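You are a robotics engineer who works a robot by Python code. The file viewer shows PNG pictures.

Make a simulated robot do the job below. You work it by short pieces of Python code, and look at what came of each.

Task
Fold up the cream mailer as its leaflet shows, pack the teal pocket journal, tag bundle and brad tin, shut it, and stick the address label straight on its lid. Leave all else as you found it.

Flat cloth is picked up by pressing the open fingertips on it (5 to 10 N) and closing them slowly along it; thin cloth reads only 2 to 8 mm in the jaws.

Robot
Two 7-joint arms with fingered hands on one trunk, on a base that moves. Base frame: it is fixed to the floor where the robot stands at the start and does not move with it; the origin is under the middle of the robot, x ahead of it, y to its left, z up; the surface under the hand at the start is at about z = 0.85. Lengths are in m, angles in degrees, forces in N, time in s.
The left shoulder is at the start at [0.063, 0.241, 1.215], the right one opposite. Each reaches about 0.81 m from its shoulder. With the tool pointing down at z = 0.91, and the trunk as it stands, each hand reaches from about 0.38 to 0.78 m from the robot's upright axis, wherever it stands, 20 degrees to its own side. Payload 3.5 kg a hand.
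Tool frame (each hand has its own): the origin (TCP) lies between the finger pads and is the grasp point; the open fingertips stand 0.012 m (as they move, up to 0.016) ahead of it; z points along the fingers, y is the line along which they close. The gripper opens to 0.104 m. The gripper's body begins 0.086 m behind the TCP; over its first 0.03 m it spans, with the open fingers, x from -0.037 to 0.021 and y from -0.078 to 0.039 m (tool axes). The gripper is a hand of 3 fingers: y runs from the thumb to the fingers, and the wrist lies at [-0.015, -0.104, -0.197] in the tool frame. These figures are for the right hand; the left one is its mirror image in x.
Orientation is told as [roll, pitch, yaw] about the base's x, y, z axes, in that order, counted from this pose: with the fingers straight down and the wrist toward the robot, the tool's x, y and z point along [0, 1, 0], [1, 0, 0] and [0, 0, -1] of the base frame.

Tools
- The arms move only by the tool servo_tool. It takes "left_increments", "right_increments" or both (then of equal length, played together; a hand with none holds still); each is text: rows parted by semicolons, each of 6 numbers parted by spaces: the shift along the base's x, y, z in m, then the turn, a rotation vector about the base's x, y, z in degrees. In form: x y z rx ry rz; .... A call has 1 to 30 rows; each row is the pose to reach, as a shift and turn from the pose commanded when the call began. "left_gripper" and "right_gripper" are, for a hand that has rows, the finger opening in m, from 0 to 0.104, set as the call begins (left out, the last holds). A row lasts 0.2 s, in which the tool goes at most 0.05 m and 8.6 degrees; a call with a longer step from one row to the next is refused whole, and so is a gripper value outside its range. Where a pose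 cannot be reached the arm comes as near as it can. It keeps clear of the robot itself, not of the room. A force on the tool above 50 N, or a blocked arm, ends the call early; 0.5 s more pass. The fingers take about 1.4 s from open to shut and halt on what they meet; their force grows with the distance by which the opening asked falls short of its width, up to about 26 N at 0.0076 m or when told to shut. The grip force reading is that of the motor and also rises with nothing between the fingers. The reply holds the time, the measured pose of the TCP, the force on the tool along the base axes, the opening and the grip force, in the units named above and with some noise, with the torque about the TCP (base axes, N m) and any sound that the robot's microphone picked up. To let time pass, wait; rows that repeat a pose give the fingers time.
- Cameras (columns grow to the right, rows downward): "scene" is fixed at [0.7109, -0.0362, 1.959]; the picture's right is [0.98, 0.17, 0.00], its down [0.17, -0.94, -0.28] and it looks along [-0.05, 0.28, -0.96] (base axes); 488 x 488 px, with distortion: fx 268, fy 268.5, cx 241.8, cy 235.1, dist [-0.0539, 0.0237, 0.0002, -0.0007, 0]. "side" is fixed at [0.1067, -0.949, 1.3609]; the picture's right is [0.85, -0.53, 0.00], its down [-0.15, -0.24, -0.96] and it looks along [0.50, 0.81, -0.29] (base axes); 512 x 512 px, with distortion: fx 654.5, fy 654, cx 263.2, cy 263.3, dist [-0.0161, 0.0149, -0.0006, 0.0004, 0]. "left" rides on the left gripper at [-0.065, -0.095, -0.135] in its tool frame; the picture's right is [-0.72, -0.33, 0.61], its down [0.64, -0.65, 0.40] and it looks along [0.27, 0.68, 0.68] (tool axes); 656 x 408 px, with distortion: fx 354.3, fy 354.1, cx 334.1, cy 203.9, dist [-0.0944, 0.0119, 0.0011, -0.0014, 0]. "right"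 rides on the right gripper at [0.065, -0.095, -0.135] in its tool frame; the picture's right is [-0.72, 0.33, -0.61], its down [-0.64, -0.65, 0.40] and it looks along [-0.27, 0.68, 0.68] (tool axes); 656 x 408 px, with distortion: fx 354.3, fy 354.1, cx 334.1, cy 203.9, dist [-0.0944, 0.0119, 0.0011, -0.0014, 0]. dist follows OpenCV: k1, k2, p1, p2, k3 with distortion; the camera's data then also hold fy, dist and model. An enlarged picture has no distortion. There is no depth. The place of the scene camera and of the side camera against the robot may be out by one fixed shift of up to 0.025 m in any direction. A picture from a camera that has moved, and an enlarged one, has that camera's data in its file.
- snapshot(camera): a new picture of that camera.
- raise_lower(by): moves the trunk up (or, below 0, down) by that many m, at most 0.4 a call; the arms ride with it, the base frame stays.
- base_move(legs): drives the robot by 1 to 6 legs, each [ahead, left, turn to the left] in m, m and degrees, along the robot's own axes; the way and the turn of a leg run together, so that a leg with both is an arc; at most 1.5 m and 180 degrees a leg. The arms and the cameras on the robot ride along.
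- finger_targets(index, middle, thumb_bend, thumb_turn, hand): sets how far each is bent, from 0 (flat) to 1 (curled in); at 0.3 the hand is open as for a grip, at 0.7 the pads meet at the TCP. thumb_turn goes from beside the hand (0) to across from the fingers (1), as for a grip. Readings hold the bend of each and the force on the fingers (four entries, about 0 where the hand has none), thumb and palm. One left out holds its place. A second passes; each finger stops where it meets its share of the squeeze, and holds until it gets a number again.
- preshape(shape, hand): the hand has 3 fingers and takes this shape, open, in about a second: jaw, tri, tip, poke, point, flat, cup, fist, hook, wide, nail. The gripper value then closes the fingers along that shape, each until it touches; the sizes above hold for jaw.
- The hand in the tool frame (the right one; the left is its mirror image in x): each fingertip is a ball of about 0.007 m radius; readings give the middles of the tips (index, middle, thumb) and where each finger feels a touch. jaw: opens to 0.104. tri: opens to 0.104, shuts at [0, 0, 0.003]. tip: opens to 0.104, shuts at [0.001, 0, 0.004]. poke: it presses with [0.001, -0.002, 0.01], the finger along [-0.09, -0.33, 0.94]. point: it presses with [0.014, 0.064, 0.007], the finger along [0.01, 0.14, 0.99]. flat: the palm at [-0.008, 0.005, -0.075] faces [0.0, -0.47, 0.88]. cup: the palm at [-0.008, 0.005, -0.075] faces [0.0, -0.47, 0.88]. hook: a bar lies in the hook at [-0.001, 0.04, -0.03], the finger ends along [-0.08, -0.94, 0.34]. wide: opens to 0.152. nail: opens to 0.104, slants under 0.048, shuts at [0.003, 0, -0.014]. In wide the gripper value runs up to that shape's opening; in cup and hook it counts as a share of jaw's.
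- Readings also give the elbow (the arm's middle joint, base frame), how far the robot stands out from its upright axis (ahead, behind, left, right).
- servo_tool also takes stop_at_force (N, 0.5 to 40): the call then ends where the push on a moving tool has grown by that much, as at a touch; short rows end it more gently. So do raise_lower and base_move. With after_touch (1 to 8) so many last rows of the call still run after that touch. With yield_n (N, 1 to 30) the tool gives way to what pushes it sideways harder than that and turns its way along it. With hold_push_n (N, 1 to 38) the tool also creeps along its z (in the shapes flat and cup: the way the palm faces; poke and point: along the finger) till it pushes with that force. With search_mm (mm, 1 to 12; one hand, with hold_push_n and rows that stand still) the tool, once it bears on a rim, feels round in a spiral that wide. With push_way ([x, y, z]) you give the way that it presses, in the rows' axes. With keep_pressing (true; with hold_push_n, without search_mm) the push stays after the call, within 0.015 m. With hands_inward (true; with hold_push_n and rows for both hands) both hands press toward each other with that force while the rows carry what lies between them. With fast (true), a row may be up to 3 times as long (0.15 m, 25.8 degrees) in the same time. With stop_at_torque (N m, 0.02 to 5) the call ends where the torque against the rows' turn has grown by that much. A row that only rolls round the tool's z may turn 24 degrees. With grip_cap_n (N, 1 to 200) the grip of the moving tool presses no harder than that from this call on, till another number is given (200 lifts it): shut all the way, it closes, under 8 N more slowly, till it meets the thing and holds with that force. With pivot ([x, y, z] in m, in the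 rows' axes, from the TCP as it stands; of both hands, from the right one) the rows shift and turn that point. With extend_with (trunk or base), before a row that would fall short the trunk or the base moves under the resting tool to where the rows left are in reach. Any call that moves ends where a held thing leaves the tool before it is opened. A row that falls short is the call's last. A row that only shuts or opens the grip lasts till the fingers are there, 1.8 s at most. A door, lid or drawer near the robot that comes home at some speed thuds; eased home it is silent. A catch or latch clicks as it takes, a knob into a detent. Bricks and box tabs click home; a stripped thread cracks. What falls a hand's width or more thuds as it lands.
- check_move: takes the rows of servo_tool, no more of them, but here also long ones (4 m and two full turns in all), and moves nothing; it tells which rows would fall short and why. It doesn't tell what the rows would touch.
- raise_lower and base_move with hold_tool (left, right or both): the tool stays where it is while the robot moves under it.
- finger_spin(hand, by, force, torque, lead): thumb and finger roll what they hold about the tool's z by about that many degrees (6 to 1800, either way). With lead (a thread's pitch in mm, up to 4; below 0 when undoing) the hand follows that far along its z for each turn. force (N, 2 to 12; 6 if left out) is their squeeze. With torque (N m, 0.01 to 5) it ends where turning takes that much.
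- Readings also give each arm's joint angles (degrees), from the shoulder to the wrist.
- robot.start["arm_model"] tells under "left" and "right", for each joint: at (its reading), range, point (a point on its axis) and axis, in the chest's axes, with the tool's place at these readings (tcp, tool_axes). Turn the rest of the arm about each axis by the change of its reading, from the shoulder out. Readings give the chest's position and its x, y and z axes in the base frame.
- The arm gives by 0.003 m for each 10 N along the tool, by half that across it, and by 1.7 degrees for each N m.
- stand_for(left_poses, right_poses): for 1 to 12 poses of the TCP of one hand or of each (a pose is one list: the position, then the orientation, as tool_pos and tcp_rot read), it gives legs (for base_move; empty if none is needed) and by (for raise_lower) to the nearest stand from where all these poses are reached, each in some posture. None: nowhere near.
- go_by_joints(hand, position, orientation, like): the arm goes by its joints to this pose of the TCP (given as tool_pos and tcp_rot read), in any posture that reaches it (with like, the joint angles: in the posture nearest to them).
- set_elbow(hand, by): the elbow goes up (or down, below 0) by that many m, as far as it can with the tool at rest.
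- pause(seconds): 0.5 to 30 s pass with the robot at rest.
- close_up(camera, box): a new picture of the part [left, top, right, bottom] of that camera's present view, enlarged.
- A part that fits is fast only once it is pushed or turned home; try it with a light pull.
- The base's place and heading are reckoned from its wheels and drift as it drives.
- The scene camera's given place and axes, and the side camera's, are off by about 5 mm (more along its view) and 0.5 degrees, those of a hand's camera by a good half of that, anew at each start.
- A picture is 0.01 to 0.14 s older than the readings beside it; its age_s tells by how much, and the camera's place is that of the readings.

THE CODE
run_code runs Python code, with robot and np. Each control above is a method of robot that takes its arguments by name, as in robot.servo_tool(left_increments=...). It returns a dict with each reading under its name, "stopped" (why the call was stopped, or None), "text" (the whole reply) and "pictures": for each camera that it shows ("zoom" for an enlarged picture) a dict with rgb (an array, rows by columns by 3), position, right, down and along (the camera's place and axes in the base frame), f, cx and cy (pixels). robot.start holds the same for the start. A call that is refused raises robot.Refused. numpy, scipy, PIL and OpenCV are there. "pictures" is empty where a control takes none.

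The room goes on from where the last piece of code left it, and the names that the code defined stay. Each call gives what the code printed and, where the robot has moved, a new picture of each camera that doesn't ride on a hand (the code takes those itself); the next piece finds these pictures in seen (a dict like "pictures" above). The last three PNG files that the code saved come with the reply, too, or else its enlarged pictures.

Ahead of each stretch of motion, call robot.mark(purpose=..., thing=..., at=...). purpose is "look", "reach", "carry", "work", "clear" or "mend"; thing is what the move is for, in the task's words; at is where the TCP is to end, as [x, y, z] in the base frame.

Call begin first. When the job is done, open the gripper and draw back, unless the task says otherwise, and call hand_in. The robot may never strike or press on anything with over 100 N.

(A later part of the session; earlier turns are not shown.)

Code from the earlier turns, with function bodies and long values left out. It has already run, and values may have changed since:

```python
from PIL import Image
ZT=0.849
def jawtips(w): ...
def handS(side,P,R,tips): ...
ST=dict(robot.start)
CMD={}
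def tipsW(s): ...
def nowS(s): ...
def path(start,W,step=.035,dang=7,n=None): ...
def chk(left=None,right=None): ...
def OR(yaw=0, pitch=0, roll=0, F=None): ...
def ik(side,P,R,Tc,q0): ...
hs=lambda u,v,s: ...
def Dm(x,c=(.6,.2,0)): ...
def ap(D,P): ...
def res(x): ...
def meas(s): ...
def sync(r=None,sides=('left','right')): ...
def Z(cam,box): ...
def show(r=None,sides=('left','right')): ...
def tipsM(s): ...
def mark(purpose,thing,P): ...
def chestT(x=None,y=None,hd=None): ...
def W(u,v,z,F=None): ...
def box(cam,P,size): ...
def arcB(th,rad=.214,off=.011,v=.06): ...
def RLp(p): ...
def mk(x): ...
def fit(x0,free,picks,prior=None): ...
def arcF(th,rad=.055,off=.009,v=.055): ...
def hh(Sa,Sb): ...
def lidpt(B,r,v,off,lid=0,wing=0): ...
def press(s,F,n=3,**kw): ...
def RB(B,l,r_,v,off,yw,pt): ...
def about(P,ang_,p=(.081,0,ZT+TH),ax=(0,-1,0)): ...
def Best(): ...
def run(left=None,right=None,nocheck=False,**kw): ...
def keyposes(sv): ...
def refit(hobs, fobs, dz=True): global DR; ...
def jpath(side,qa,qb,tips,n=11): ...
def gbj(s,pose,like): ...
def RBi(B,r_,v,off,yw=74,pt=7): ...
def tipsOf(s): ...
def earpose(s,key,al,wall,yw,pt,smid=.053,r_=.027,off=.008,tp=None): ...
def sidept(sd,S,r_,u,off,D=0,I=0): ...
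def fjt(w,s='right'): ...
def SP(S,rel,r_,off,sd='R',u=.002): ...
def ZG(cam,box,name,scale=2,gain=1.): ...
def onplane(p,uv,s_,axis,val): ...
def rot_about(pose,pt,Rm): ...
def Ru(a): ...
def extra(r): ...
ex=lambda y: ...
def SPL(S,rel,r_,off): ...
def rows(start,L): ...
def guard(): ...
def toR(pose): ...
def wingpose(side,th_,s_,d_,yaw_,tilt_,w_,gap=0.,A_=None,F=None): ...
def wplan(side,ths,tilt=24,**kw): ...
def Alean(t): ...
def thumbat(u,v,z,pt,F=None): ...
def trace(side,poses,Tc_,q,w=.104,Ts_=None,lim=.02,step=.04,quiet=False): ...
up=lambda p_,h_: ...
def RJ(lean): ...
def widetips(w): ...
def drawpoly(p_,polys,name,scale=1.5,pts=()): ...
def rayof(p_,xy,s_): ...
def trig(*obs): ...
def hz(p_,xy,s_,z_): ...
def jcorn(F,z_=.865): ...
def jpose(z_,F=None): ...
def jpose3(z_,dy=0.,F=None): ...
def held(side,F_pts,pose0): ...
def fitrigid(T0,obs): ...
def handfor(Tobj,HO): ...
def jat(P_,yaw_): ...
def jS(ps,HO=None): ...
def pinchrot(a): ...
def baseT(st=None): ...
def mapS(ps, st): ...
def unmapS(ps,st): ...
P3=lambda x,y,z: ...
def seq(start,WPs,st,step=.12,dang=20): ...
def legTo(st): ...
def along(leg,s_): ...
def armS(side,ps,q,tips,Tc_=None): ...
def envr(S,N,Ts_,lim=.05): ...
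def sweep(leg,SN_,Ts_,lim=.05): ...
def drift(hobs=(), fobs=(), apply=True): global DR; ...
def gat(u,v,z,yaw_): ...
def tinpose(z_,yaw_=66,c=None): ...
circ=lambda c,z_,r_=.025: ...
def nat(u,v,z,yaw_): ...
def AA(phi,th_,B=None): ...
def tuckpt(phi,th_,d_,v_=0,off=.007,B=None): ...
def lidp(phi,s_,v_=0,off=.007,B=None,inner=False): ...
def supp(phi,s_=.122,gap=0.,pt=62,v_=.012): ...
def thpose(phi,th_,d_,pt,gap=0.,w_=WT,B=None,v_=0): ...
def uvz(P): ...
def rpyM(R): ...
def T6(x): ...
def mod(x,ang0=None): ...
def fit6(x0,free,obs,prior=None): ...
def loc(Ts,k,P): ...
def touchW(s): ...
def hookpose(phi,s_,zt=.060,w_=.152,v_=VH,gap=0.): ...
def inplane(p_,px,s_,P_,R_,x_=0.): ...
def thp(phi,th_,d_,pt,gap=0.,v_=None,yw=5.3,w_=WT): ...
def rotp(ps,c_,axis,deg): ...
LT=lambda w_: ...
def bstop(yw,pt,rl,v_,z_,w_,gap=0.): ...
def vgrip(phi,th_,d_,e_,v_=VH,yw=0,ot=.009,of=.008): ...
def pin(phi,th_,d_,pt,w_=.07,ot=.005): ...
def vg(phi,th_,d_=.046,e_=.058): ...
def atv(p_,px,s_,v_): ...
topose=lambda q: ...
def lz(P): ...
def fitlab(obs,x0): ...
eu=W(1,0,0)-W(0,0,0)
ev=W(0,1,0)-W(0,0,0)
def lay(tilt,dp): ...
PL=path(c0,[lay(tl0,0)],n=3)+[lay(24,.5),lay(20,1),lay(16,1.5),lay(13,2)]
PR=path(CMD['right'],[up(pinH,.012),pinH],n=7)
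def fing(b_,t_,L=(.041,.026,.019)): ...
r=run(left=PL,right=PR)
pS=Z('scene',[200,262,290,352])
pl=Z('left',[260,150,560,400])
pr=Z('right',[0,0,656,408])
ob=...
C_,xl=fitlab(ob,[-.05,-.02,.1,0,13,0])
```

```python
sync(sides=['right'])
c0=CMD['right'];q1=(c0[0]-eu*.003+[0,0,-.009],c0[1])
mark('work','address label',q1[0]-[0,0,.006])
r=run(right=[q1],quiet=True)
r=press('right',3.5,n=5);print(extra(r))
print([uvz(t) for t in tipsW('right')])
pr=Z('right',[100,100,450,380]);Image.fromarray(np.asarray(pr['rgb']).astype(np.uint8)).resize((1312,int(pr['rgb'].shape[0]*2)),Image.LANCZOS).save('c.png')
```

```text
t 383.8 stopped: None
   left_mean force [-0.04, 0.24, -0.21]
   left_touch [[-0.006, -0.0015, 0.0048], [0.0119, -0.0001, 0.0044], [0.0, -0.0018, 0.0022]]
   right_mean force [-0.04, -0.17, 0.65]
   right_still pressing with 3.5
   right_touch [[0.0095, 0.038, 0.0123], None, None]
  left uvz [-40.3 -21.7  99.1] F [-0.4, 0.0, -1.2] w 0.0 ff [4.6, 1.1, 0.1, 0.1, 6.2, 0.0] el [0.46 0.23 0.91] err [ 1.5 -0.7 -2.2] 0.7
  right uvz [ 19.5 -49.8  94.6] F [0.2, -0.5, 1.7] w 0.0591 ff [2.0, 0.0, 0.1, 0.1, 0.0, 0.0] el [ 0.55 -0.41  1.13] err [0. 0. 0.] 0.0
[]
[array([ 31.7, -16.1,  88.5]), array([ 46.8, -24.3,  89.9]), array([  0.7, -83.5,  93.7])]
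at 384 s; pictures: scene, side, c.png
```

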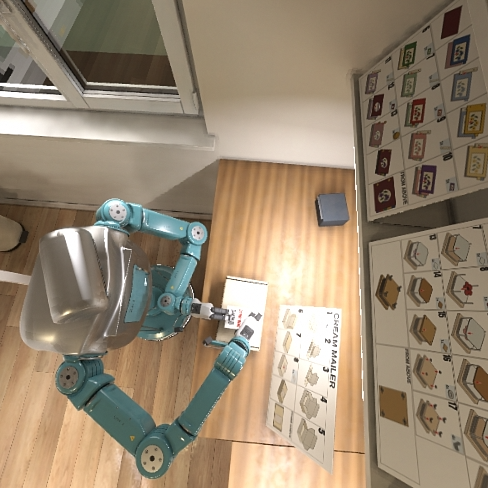

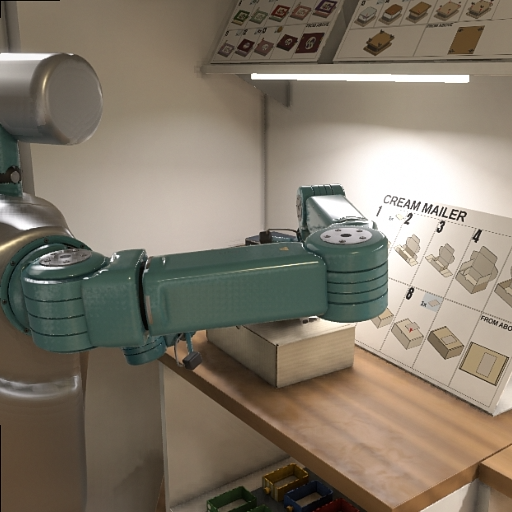

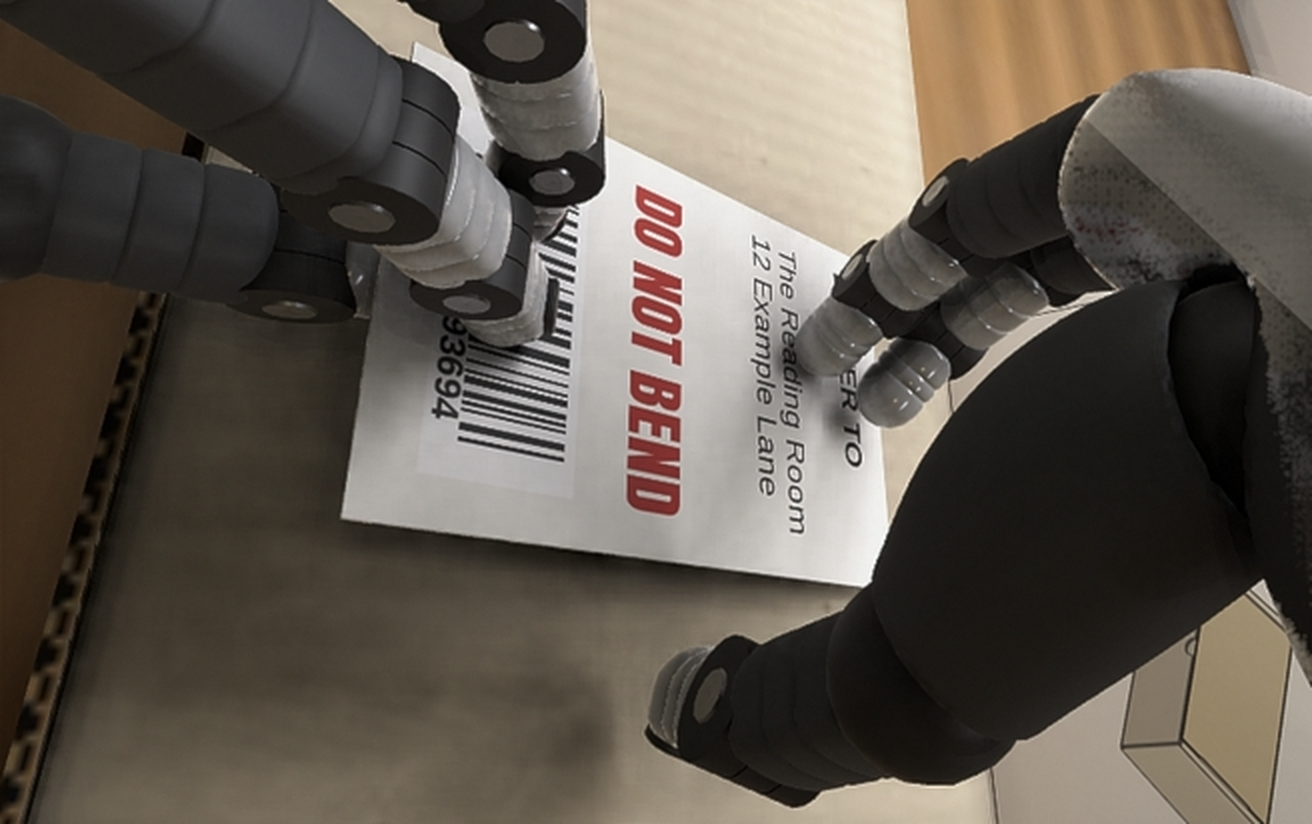

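```python
c0=CMD['left']
PL=[(c0[0]-eu*b_+[0,0,h_],c0[1]) for b_,h_ in((0,.001),(.003,.002),(.008,.002),(.012,.002),(.016,.002),(.020,.002),(.024,.003),(.027,.005))]
print(chk(left=PL)[:200])
mark('clear','address label',PL[-1][0])
r=run(left=PL,lg=.009,ok=True);print(extra(r),ST['left_elbow'])
print([uvz(t) for t in tipsW('right')],[uvz(t) for t in tipsW('left')])
pS=Z('scene',[200,262,290,352]);Image.fromarray(np.asarray(pS['rgb']).astype(np.uint8)).resize((976,976),Image.LANCZOS).save('a.png')
pl=Z('left',[260,150,560,400]);Image.fromarray(np.asarray(pl['rgb']).astype(np.uint8)).resize((1312,int(pl['rgb'].shape[0]*2)),Image.LANCZOS).save('b.png')
pr=Z('right',[100,100,450,380]);Image.fromarray(np.asarray(pr['rgb']).astype(np.uint8)).resize((1312,int(pr['rgb'].shape[0]*2)),Image.LANCZOS).save('c.png')
```

```text
every row is in reach
left fingertips at the last pose, as now bent (base frame): [[0.639, -0.054, 0.957], [0.638, -0.038, 0.958], [0.634, -0.048, 0.946]]
t 385.9 stopped: None
   right_still pressing with 3.5
  left uvz [-70.6 -19.4 103.7] F [0.2, -0.2, -0.6] w 0.0084 ff [0.0, 0.0, 0.0, 0.0, 0.1, 0.0] el [0.43 0.23 0.88] err [-1.8  1.5 -2.6] 0.6
  right uvz [ 19.1 -49.6  89.7] F [0.1, -0.6, 0.1] w 0.0592 ff [0.1, 0.1, 0.0, 0.0, 0.1, 0.0] el [ 0.55 -0.41  1.12] err [-0.4  0.2 -4.4] 0.2
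[] [0.4327, 0.2309, 0.88]
[array([ 31.8, -14.5,  83.1]), array([ 46.3, -24. ,  84.9]), array([  0.4, -83.3,  89. ])] [array([-61.9, -24.9, 111.3]), array([-61.9,  -8.5, 111.2]), array([-72.9, -20.7,  91.6])]
at 386 s; pictures: scene, side, a.png, b.png, c.png
```

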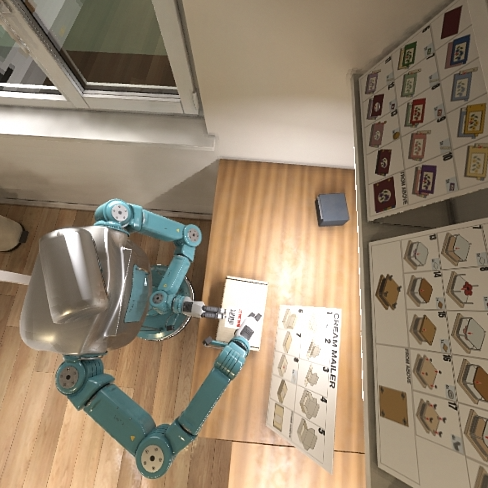

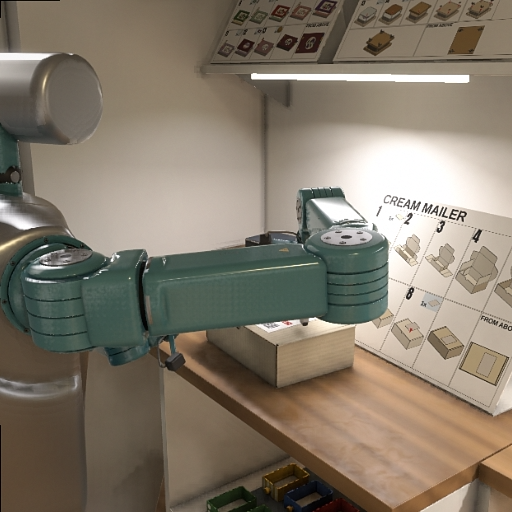

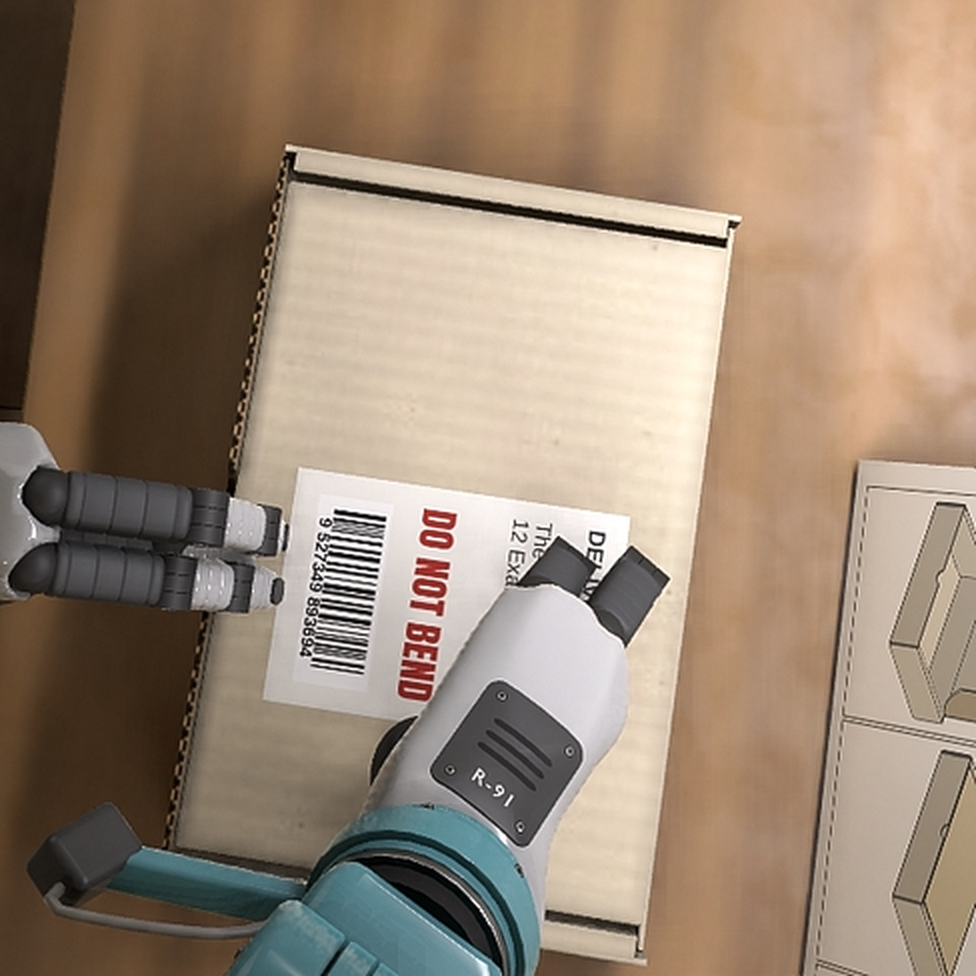

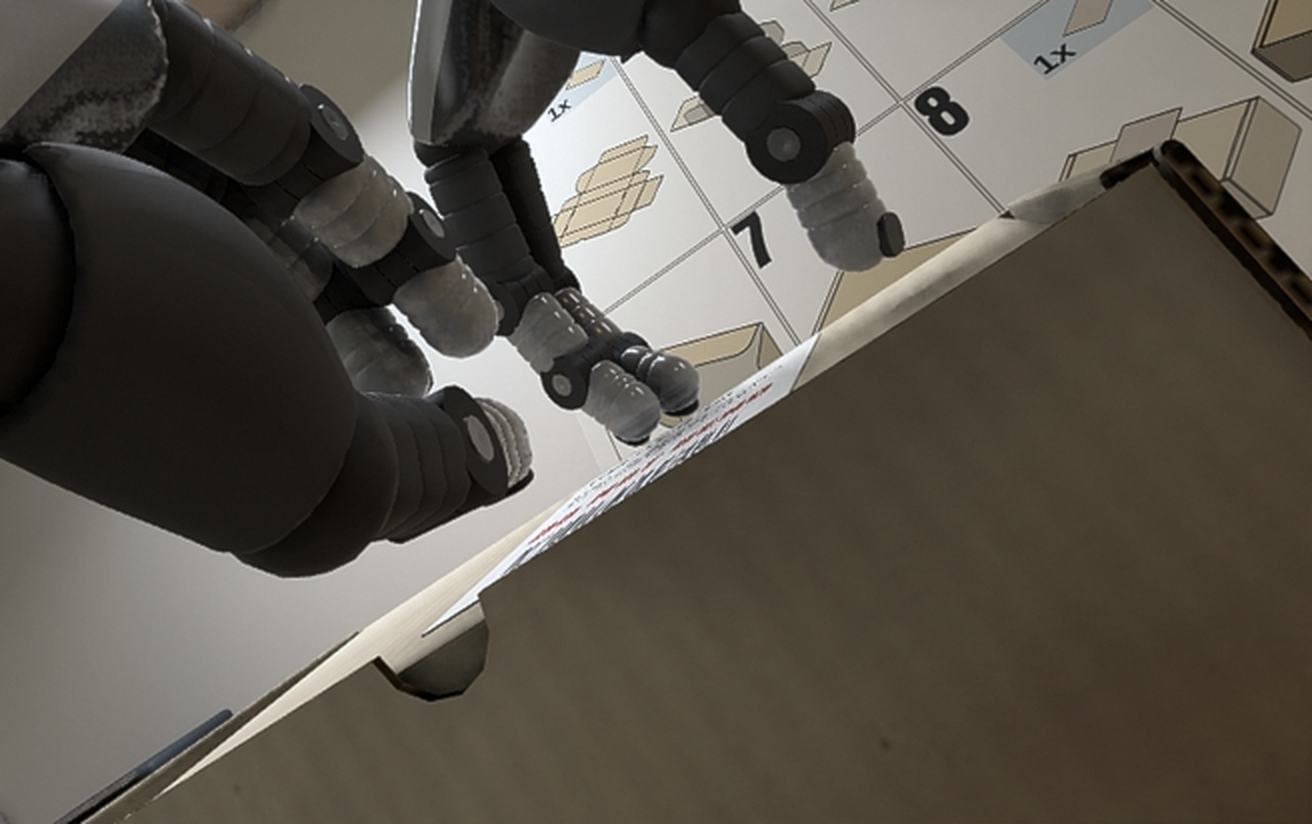

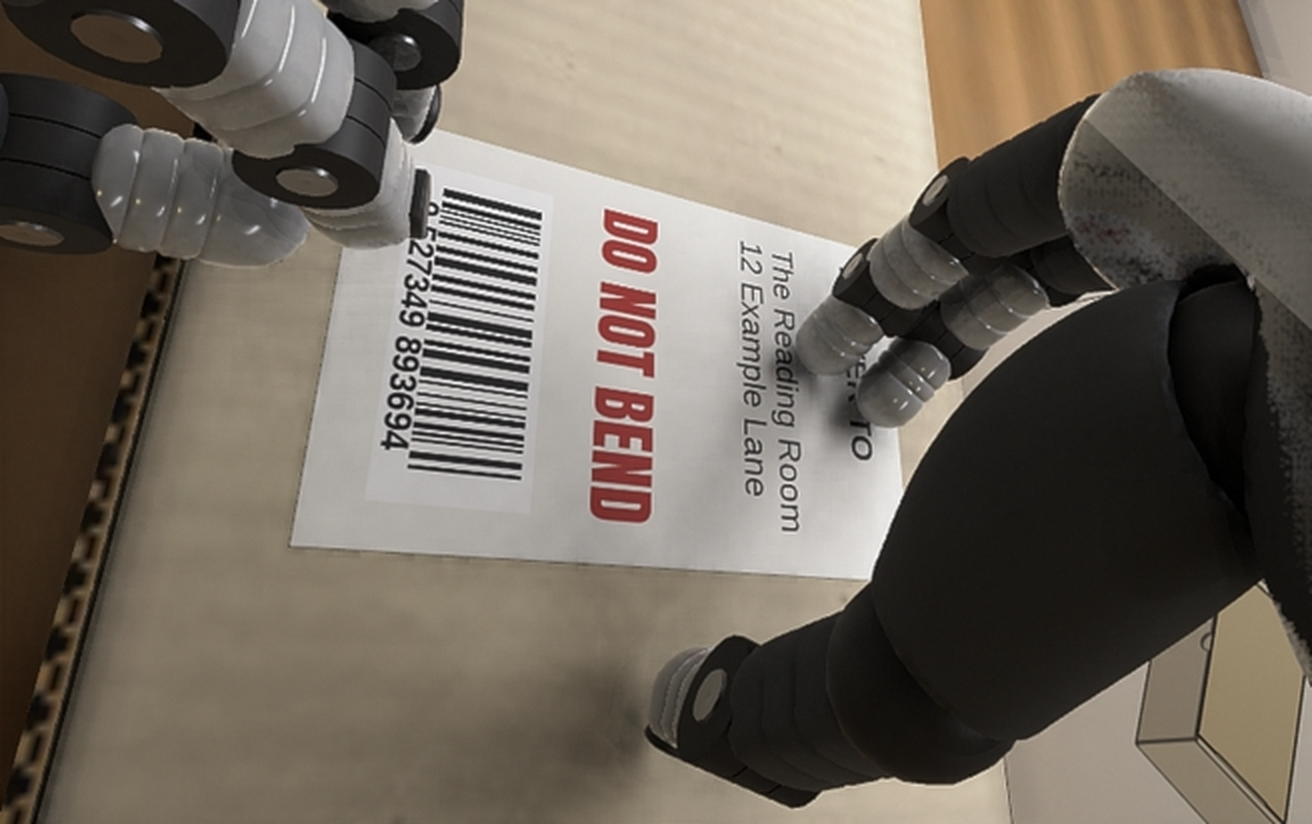

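```python
sync(sides=['right'])
mark('work','address label',CMD['right'][0])
r=press('right',8,n=3);print(extra(r))
c0=CMD['left']
endL=(W(-.045,.23,.19),OR(-5,42,0))
PL=path(c0,[(c0[0]+[0,0,.03]+eu*.004+ev*.004,c0[1]),(W(-.055,.07,.175),OR(-5,54,0)),endL],step=.035)
q=ST['left_joint angles']
for a in PL:
    q,e_,el=ik('left',a[0],a[1],chestT(),q);print(uvz(a[0]),el.round(3))
print(chk(left=PL)[:100])
mark('clear','address label',endL[0])
r=run(left=PL,lg=.06);print(extra(r),ST['left_elbow'])
print([uvz(t) for t in tipsW('right')])
```

```text
t 386.7 stopped: None
   left_mean force [0.05, -0.56, -0.13]
   right_mean force [-0.07, 0.14, 4.93]
   right_still pressing with 8
   right_touch [[0.0102, 0.0385, 0.0126], [-0.013, 0.0343, 0.0106], None]
  left uvz [-71.2 -20.1 103.4] F [0.1, 0.7, -1.1] w 0.0084 ff [0.0, 0.0, 0.0, 0.1, 0.0, 0.0] el [0.43 0.23 0.88] err [-2.4  0.8 -2.9] 0.7
  right uvz [ 19.6 -49.2  89.1] F [-0.5, 0.9, 7.4] w 0.059 ff [1.4, 6.6, 0.0, 0.0, 0.0, 0.0] el [ 0.55 -0.41  1.12] err [0. 0. 0.] 0.0
[]
[-64.6 -16.2 137.7] [0.439 0.23  0.892]
[-60.5   8.3 157.2] [0.445 0.256 0.903]
[-57.6  38.6 167.9] [0.443 0.289 0.912]
[-55.   69.9 175. ] [0.436 0.326 0.924]
[-52.5 101.7 180. ] [0.426 0.357 0.935]
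[-50.2 133.6 184.2] [0.41  0.389 0.949]
[-48.1 165.6 187.3] [0.389 0.42  0.966]
[-46.4 197.8 189.3] [0.363 0.449 0.985]
[-45. 230. 190.] [0.333 0.472 1.007]
left hand would fall short: row 5, 6, 7, 8, 9 (row 5: joint 4 at its end (1 is at the shoulder); sho
Traceback (most recent call last):
  File "code223", line 12, in <module>
    r=run(left=PL,lg=.06);print(extra(r),ST['left_elbow'])
  File "code56", line 10, in run
    if 'fall short' in t: raise RuntimeError(t)
                          ^^^^^^^^^^^^^^^^^^^^^
RuntimeError: left hand would fall short: row 5, 6, 7, 8, 9 (row 5: joint 4 at its end (1 is at the shoulder); short by 0.014 m and 1.0 degrees; the last pose is in reach with the trunk moved by 0.05 m; with extend_with the robot looks for a place from which the rows are in reach)
left fingertips at the last pose, as now bent (base frame): [[0.665, 0.196, 1.043], [0.667, 0.212, 1.043], [0.648, 0.204, 1.028]]
at 387 s; pictures: scene, side
```

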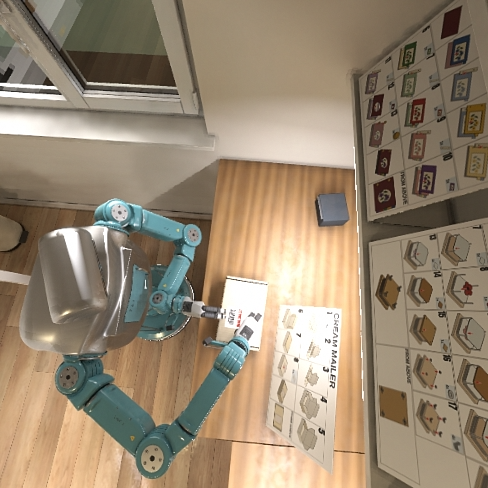

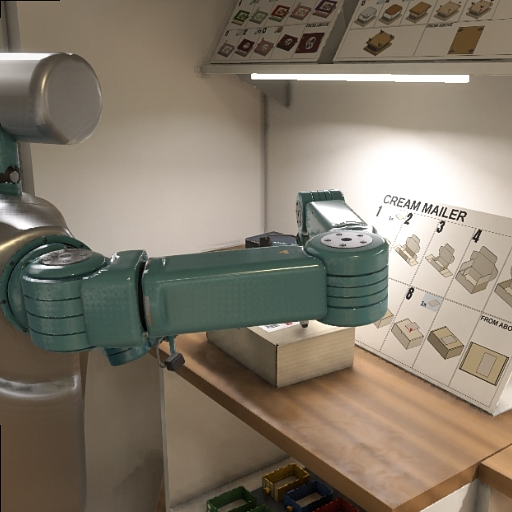

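```python
c0=CMD['left']
endL=(W(.01,.24,.20),OR(0,40,0))
PL=path(c0,[(c0[0]+[0,0,.03]+eu*.004+ev*.004,c0[1]),(W(-.035,.075,.18),OR(0,53,0)),endL],step=.035)
q=ST['left_joint angles']
for a in PL:
    q,e_,el=ik('left',a[0],a[1],chestT(),q);print(uvz(a[0]),el.round(3),round(el[0]-ex(el[1]),3),hh(handS('left',a[0],a[1],LT(.06)),nowS('right')))
t=chk(left=PL);print(t[:200])
mark('clear','address label',endL[0])
r=run(left=PL,lg=.06);print(extra(r),ST['left_elbow'])
print([uvz(t) for t in tipsW('right')])
```

```text
[-63.8 -15.2 139.8] [0.44  0.23  0.893] -0.08 (40, 'middle', 'palm')
[-54.1  10.6 160. ] [0.447 0.25  0.904] -0.071 (42, 'middle', 'palm')
[-44.7  41.8 171.6] [0.448 0.277 0.913] -0.067 (57, 'middle', 'palm')
[-35.2  74.2 179.8] [0.446 0.307 0.924] -0.067 (79, 'middle', 'palm')
[-25.6 106.8 186.3] [0.439 0.336 0.934] -0.071 (107, 'middle', 'palm')
[-16.3 139.8 191.9] [0.429 0.364 0.946] -0.078 (138, 'middle', 'palm')
[ -7.2 173.  196.2] [0.416 0.391 0.958] -0.089 (170, 'middle', 'palm')
[  1.6 206.4 199. ] [0.399 0.415 0.972] -0.103 (203, 'middle', 'palm')
[ 10. 240. 200.] [0.381 0.437 0.985] -0.119 (234, 'cam', 'cam')
every row is in reach
left fingertips at the last pose, as now bent (base frame): [[0.721, 0.208, 1.053], [0.721, 0.224, 1.053], [0.703, 0.214, 1.039]]
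t 389.5 stopped: None
   right_still pressing with 8
   right_touch [None, [-0.0125, 0.036, 0.0121], None]
  left uvz [  9.7 241.7 198.6] F [-0.2, 0.1, -0.3] w 0.0597 ff [0.1, 0.0, 0.1, 0.0, 0.1, 0.1] el [0.38 0.44 0.98] err [-0.3  1.7 -1.4] 0.7
  right uvz [ 19.3 -49.7  89.6] F [-2.6, -1.8, 8.9] w 0.0591 ff [0.1, 8.4, 0.1, 0.0, 0.0, 0.0] el [ 0.55 -0.41  1.12] err [-0.3 -0.4  2.6] 0.2
[] [0.3806, 0.4357, 0.9842]
[array([ 32.2, -14.6,  83.5]), array([ 46.9, -23.6,  85.2]), array([  0.5, -83.4,  88.4])]
at 390 s; pictures: scene, side
```

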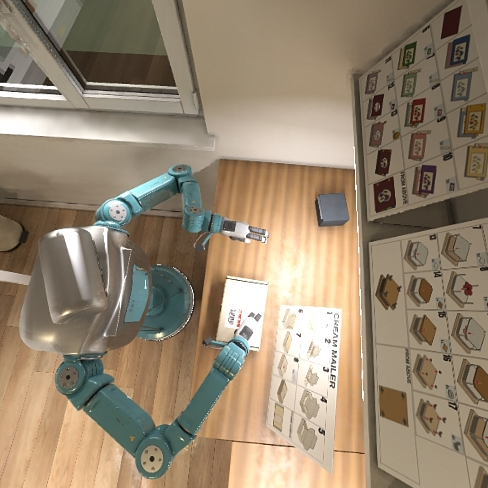

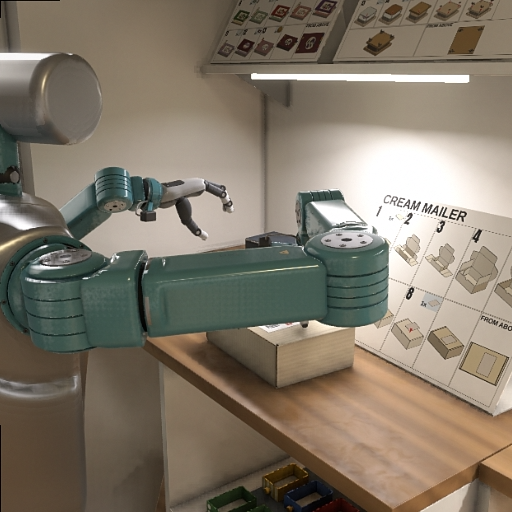

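```python
sync(sides=['right'])
c0=CMD['right']
s1=(W(-.001,-.003,.092),OR(0,1,0))
PR=[up(c0,.012)]+path(up(c0,.012),[up(s1,.007),s1],dang=8)
print(len(PR),chk(right=PR)[:80],hh(handS('right',s1[0],s1[1],jawtips(.07)),nowS('left')))
mark('work','address label',s1[0])
r=run(right=PR[:1],quiet=True,ok=True)
r=run(right=PR[1:],rg=.07,ok=True);print(extra(r))
r=press('right',8,n=5);print(extra(r));print([uvz(t) for t in tipsW('right')])
pS=Z('scene',[200,262,290,352]);Image.fromarray(np.asarray(pS['rgb']).astype(np.uint8)).resize((976,976),Image.LANCZOS).save('a.png')
pr=Z('right',[100,60,500,400]);Image.fromarray(np.asarray(pr['rgb']).astype(np.uint8)).resize((1312,int(pr['rgb'].shape[0]*2)),Image.LANCZOS).save('c.png')
```

```text
9 every row is in reach
right fingertips at the last pose, as now bent (base frame (75, 'cam', 'cam')
t 392.3 stopped: None
   right_touch [None, [-0.0103, 0.0412, 0.0107], None]
  left uvz [  9.6 243.2 197.6] F [0.2, 0.2, 0.0] w 0.0597 ff [0.0, 0.0, 0.0, 0.0, 0.0, 0.0] el [0.38 0.43 0.98] err [-0.5  3.1 -2.4] 0.7
  right uvz [-0.2 -3.8 86.3] F [-0.3, 0.3, 1.5] w 0.0684 ff [0.0, 0.7, 0.1, 0.0, 0.0, 0.1] el [ 0.57 -0.33  1.15] err [ 0.8 -0.8 -5.7] 1.0
[]
t 393.7 stopped: None
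   left_mean force [-0.12, 0.31, -0.15]
   right_mean force [0.01, -0.48, 5.91]
   right_still pressing with 8
   right_touch [None, [-0.0097, 0.0412, 0.0104], None]
  left uvz [  9.2 243.1 197.4] F [-1.0, 0.1, -0.5] w 0.0597 ff [0.0, 0.1, 0.0, 0.0, 0.0, 0.1] el [0.38 0.43 0.98] err [-0.9  3.  -2.6] 0.7
  right uvz [-0.2 -2.2 86. ] F [-1.5, -1.6, 8.1] w 0.0686 ff [0.0, 7.5, 0.0, 0.0, 0.0, 0.0] el [ 0.57 -0.33  1.15] err [0. 0. 0.] 0.0
[]
[array([41.8,  3.6, 82.9]), array([ 41.5, -12.5,  83.1]), array([-42.7,  -1.8,  82.3])]
at 394 s; pictures: scene, side, a.png, c.png
```

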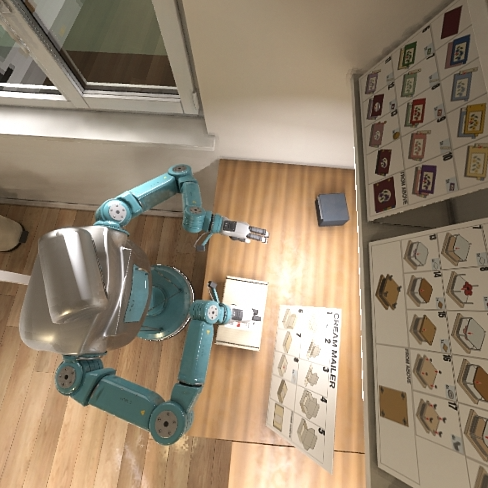

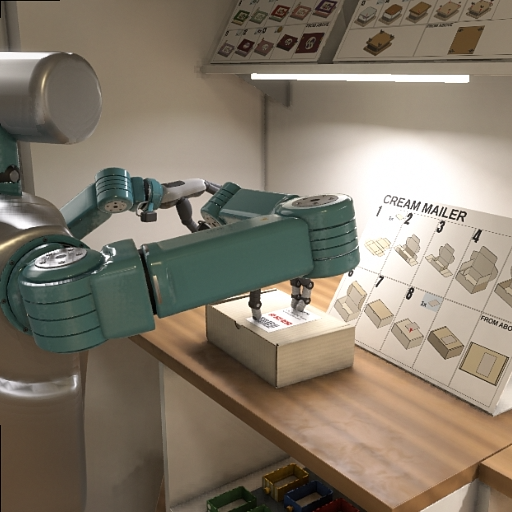

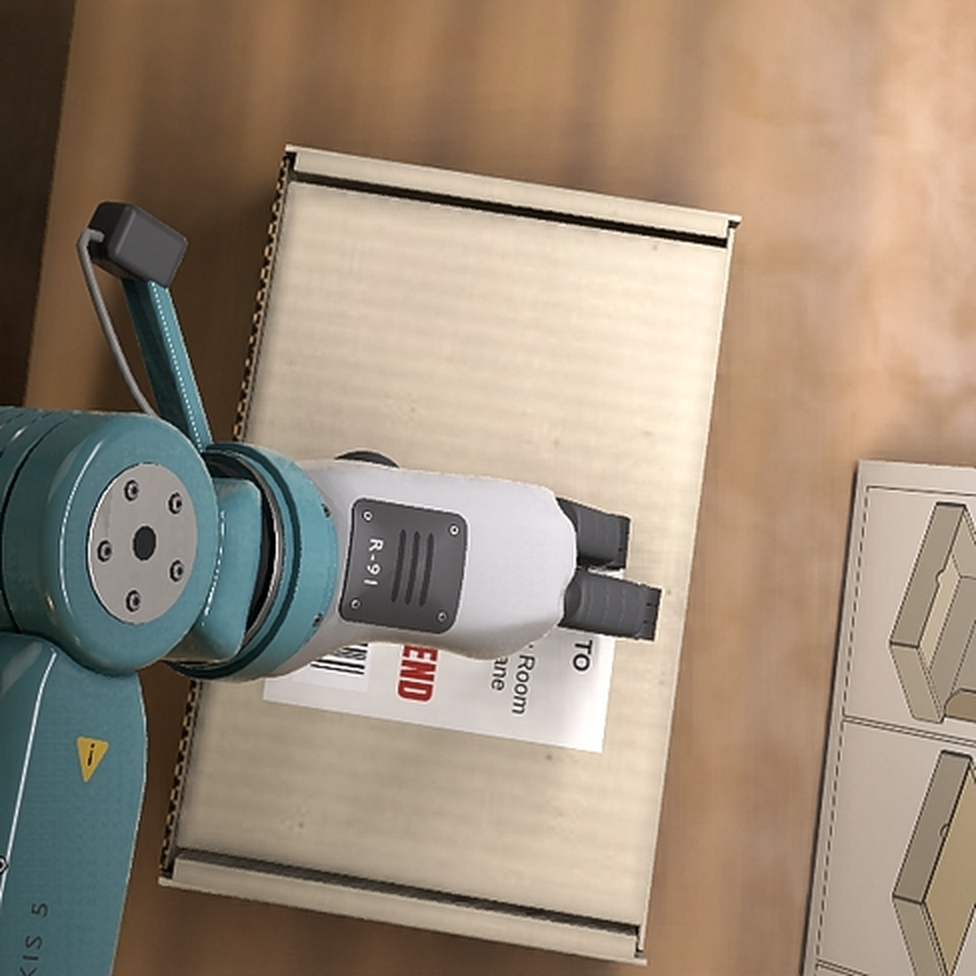

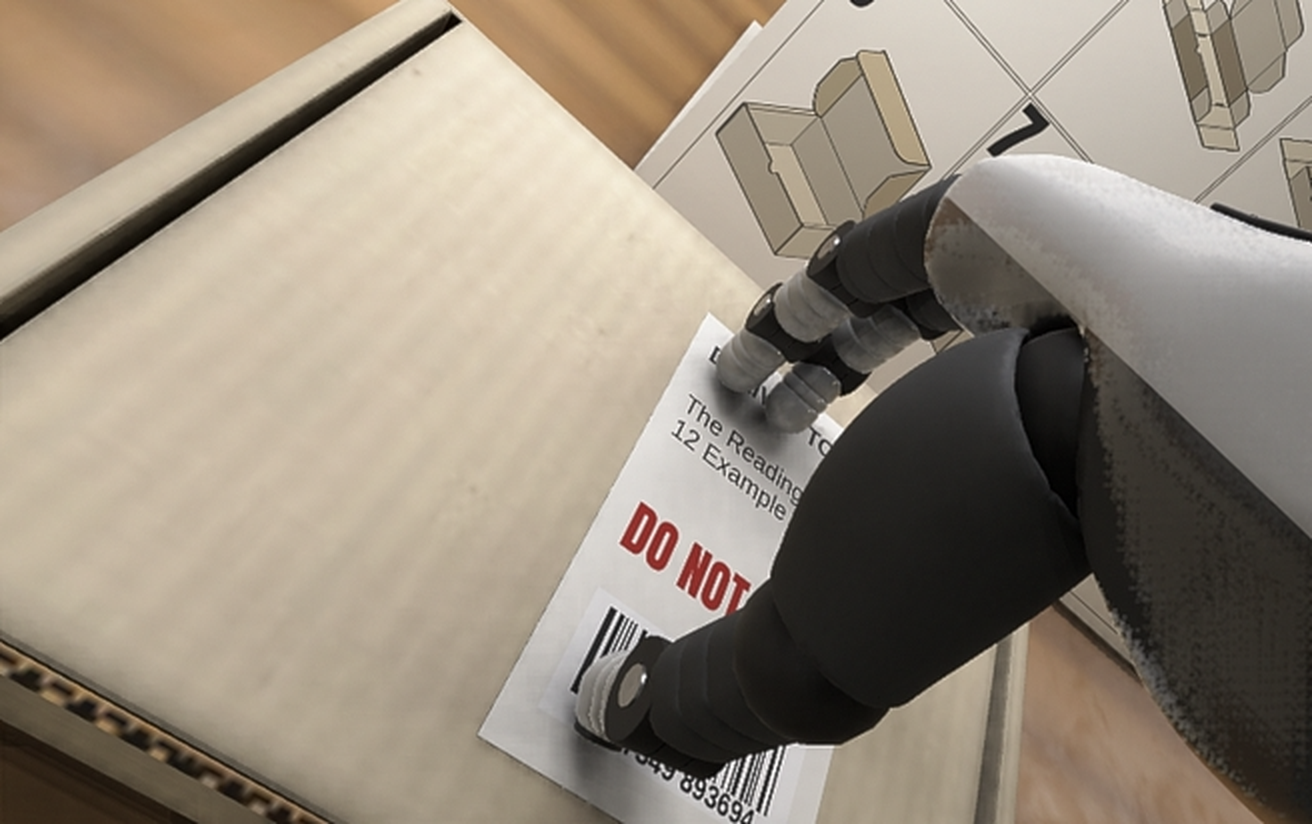

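```python
c0=CMD['right']
tf=c0[0]+c0[1]@np.array([-.01,.041,.0105]);tt=c0[0]+c0[1]@np.array([0,-.044,.012])
sh=lambda q,du,dv,dz=0:(q[0]+eu*du+ev*dv+[0,0,dz],q[1])
PR=[sh(c0,0,-.009*k) for k in(1,2,3,4)]
q1=rotp(c0,tf,ev,-1.);tt1=q1[0]+q1[1]@np.array([0,-.044,.012]);q2=rotp(q1,tt1,ev,-3.)
print(uvz(q2[0]+q2[1]@np.array([0,-.044,.012])),uvz(q2[0]+q2[1]@np.array([-.01,.041,.0105])),uvz(tt),uvz(tf))
PR+=[sh(q1,0,-.040),sh(q2,0,-.042),sh(q2,0,-.042)]+[sh(q2,0,-.042+.0105*k) for k in(1,2,3,4)]+[sh(q2,.0105*k,-.005*k,.0004*k) for k in(1,2,3,4)]
PR+=[PR[-1]]*2
mark('work','address label',PR[-1][0])
r=run(right=PR,hold_push_n=7,ok=True);print(extra(r));print([uvz(t) for t in tipsW('right')])
pS=Z('scene',[200,262,290,352]);Image.fromarray(np.asarray(pS['rgb']).astype(np.uint8)).resize((976,976),Image.LANCZOS).save('a.png')
pr=Z('right',[100,60,500,400]);Image.fromarray(np.asarray(pr['rgb']).astype(np.uint8)).resize((1312,int(pr['rgb'].shape[0]*2)),Image.LANCZOS).save('c.png')
```

```text
[-43.9  -2.1  69.6] [ 40.7 -12.3  78.3] [-43.9  -2.1  71. ] [ 41.  -12.3  73.8]
t 397.6 stopped: None
   left_mean force [-0.25, 0.02, 0.03]
   right_mean force [-2.02, 1.58, 6.31]
   right_touch [None, None, [0.0044, -0.0463, 0.0113]]
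  left uvz [  9.1 243.5 197.5] F [0.2, 0.2, -0.3] w 0.0597 ff [0.0, 0.0, 0.0, 0.1, 0.0, 0.0] el [0.38 0.43 0.98] err [-1.   3.4 -2.5] 0.7
  right uvz [ 39.2 -22.1  86.8] F [-2.7, 1.9, 5.1] w 0.0675 ff [0.1, 0.0, 0.0, 0.0, 6.6, 0.1] el [ 0.57 -0.34  1.14] err [0. 0. 0.] 0.0
[]
[array([ 81.3, -16.5,  85.7]), array([ 81.6, -33.6,  85.6]), array([ -1.5, -19.8,  80.4])]
at 398 s; pictures: scene, side, a.png, c.png
```

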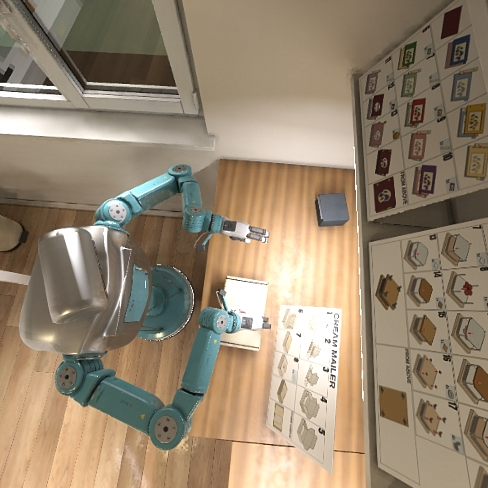

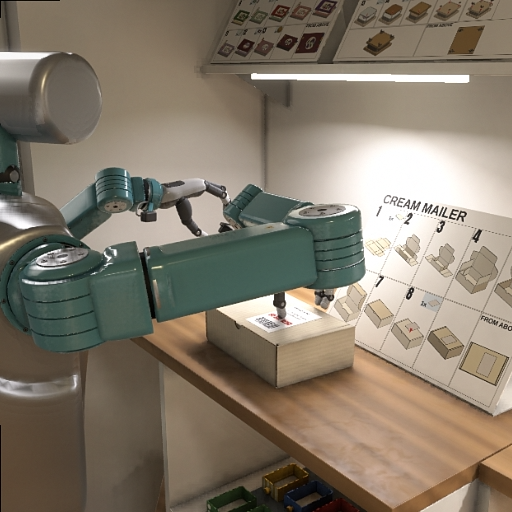

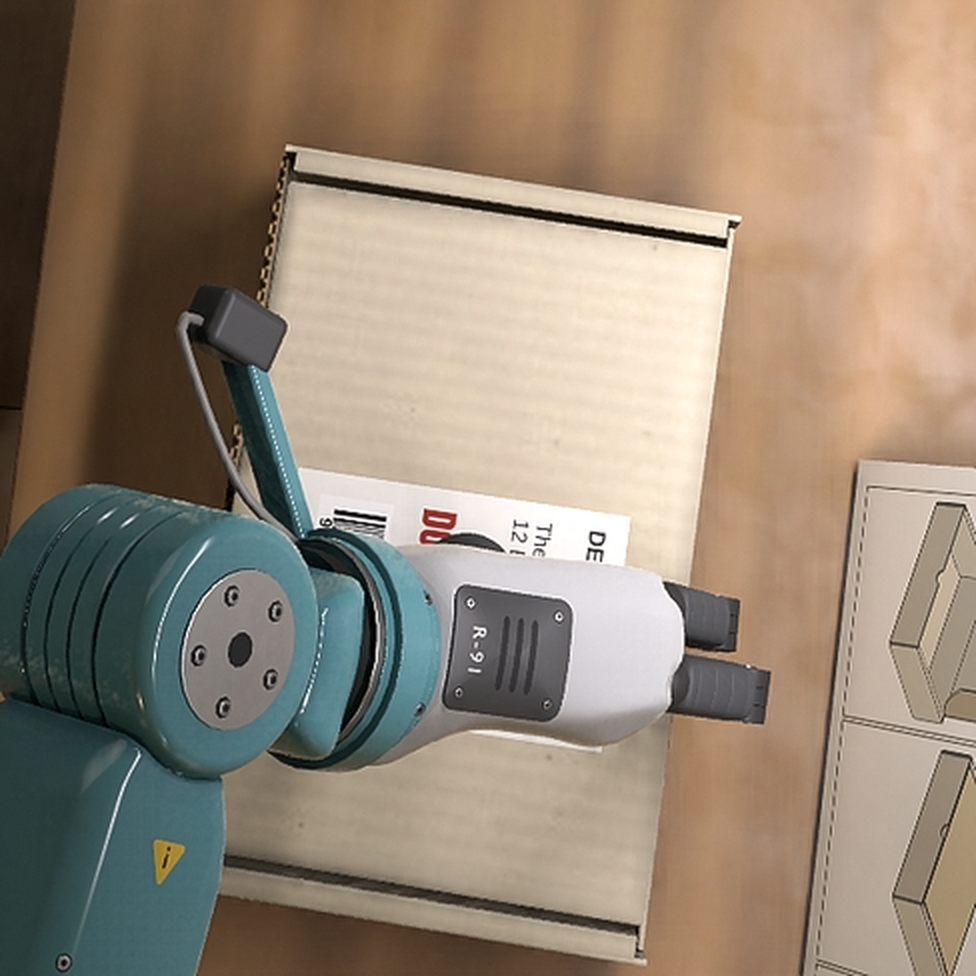

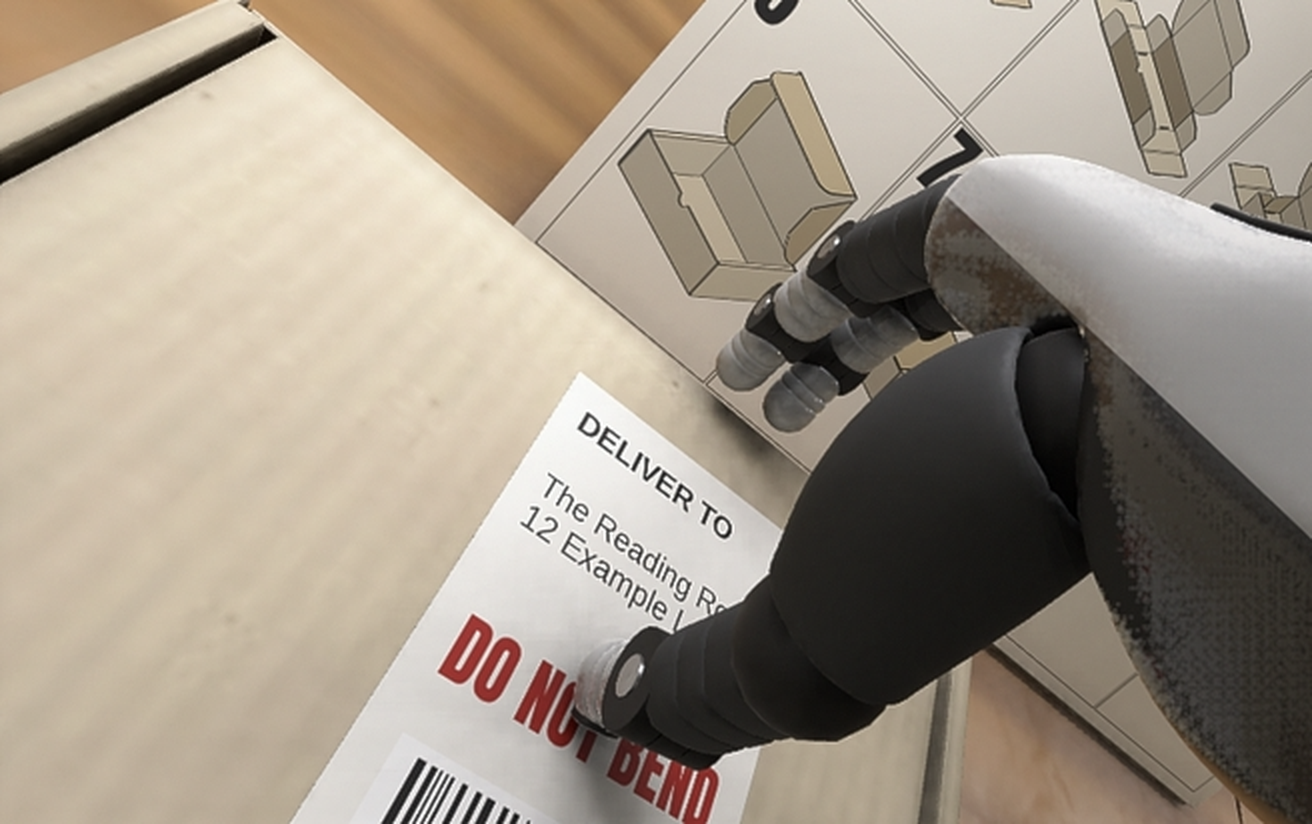

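```python
mark('work','address label',CMD['right'][0])
r=run(right=[CMD['right']]*5,hold_push_n=12,ok=True)
c0=CMD['right']
endR=(W(.02,-.235,.20),OR(15,15,0))
PR=[up(c0,.012),up(c0,.035)]+path(up(c0,.035),[(W(.03,-.10,.17),OR(6,8,0)),endR],step=.035)
print(chk(right=PR)[:100])
mark('clear','mailer',endR[0])
r=run(right=PR[:2],quiet=True,ok=True)
r=run(right=path(CMD['right'],[(W(.03,-.10,.17),OR(6,8,0)),endR],step=.035),rg=.1,ok=True);print(extra(r))
pS=Z('scene',[200,262,290,352]);Image.fromarray(np.asarray(pS['rgb']).astype(np.uint8)).resize((976,976),Image.LANCZOS).save('a.png')
pl=robot.snapshot(camera='left')['pictures']['left'];Image.fromarray(np.asarray(pl['rgb']).astype(np.uint8)).resize((1312,816),Image.LANCZOS).save('b.png')
pr=robot.snapshot(camera='right')['pictures']['right'];Image.fromarray(np.asarray(pr['rgb']).astype(np.uint8)).resize((1312,816),Image.LANCZOS).save('c.png')
```

```text
t 399.0 stopped: None
   left_mean force [-0.15, 0.01, -0.37]
   right_mean force [-0.84, 2.44, 11.38]
   right_touch [None, None, [0.0038, -0.0457, 0.0118]]
  left uvz [  9.1 243.5 197.4] F [-0.6, 0.3, 0.2] w 0.0597 ff [0.0, 0.0, 0.0, 0.0, 0.0, 0.0] el [0.38 0.43 0.98] err [-1.   3.4 -2.6] 0.6
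  right uvz [ 40.1 -22.6  87.5] F [0.1, 3.2, 11.0] w 0.0677 ff [0.0, 0.0, 0.1, 0.1, 11.3, 0.0] el [ 0.58 -0.34  1.14] err [0. 0. 0.] 0.0
every row is in reach
right fingertips at the last pose, as now bent (base frame): [[0.766, -0.245, 
t 401.7 stopped: None
  left uvz [ 11.1 241.4 195.1] F [-0.4, 0.7, 0.3] w 0.0597 ff [0.0, 0.0, 0.0, 0.0, 0.0, 0.0] el [0.38 0.44 0.99] err [ 1.1  1.5 -4.9] 0.7
  right uvz [  22.1 -235.7  195.1] F [0.6, -0.2, -0.9] w 0.0971 ff [0.1, 0.0, 0.1, 0.1, 0.0, 0.0] el [ 0.42 -0.54  1.14] err [ 2.1 -0.6 -4.9] 1.1
[]
at 402 s; pictures: scene, side, a.png, b.png, c.png
```

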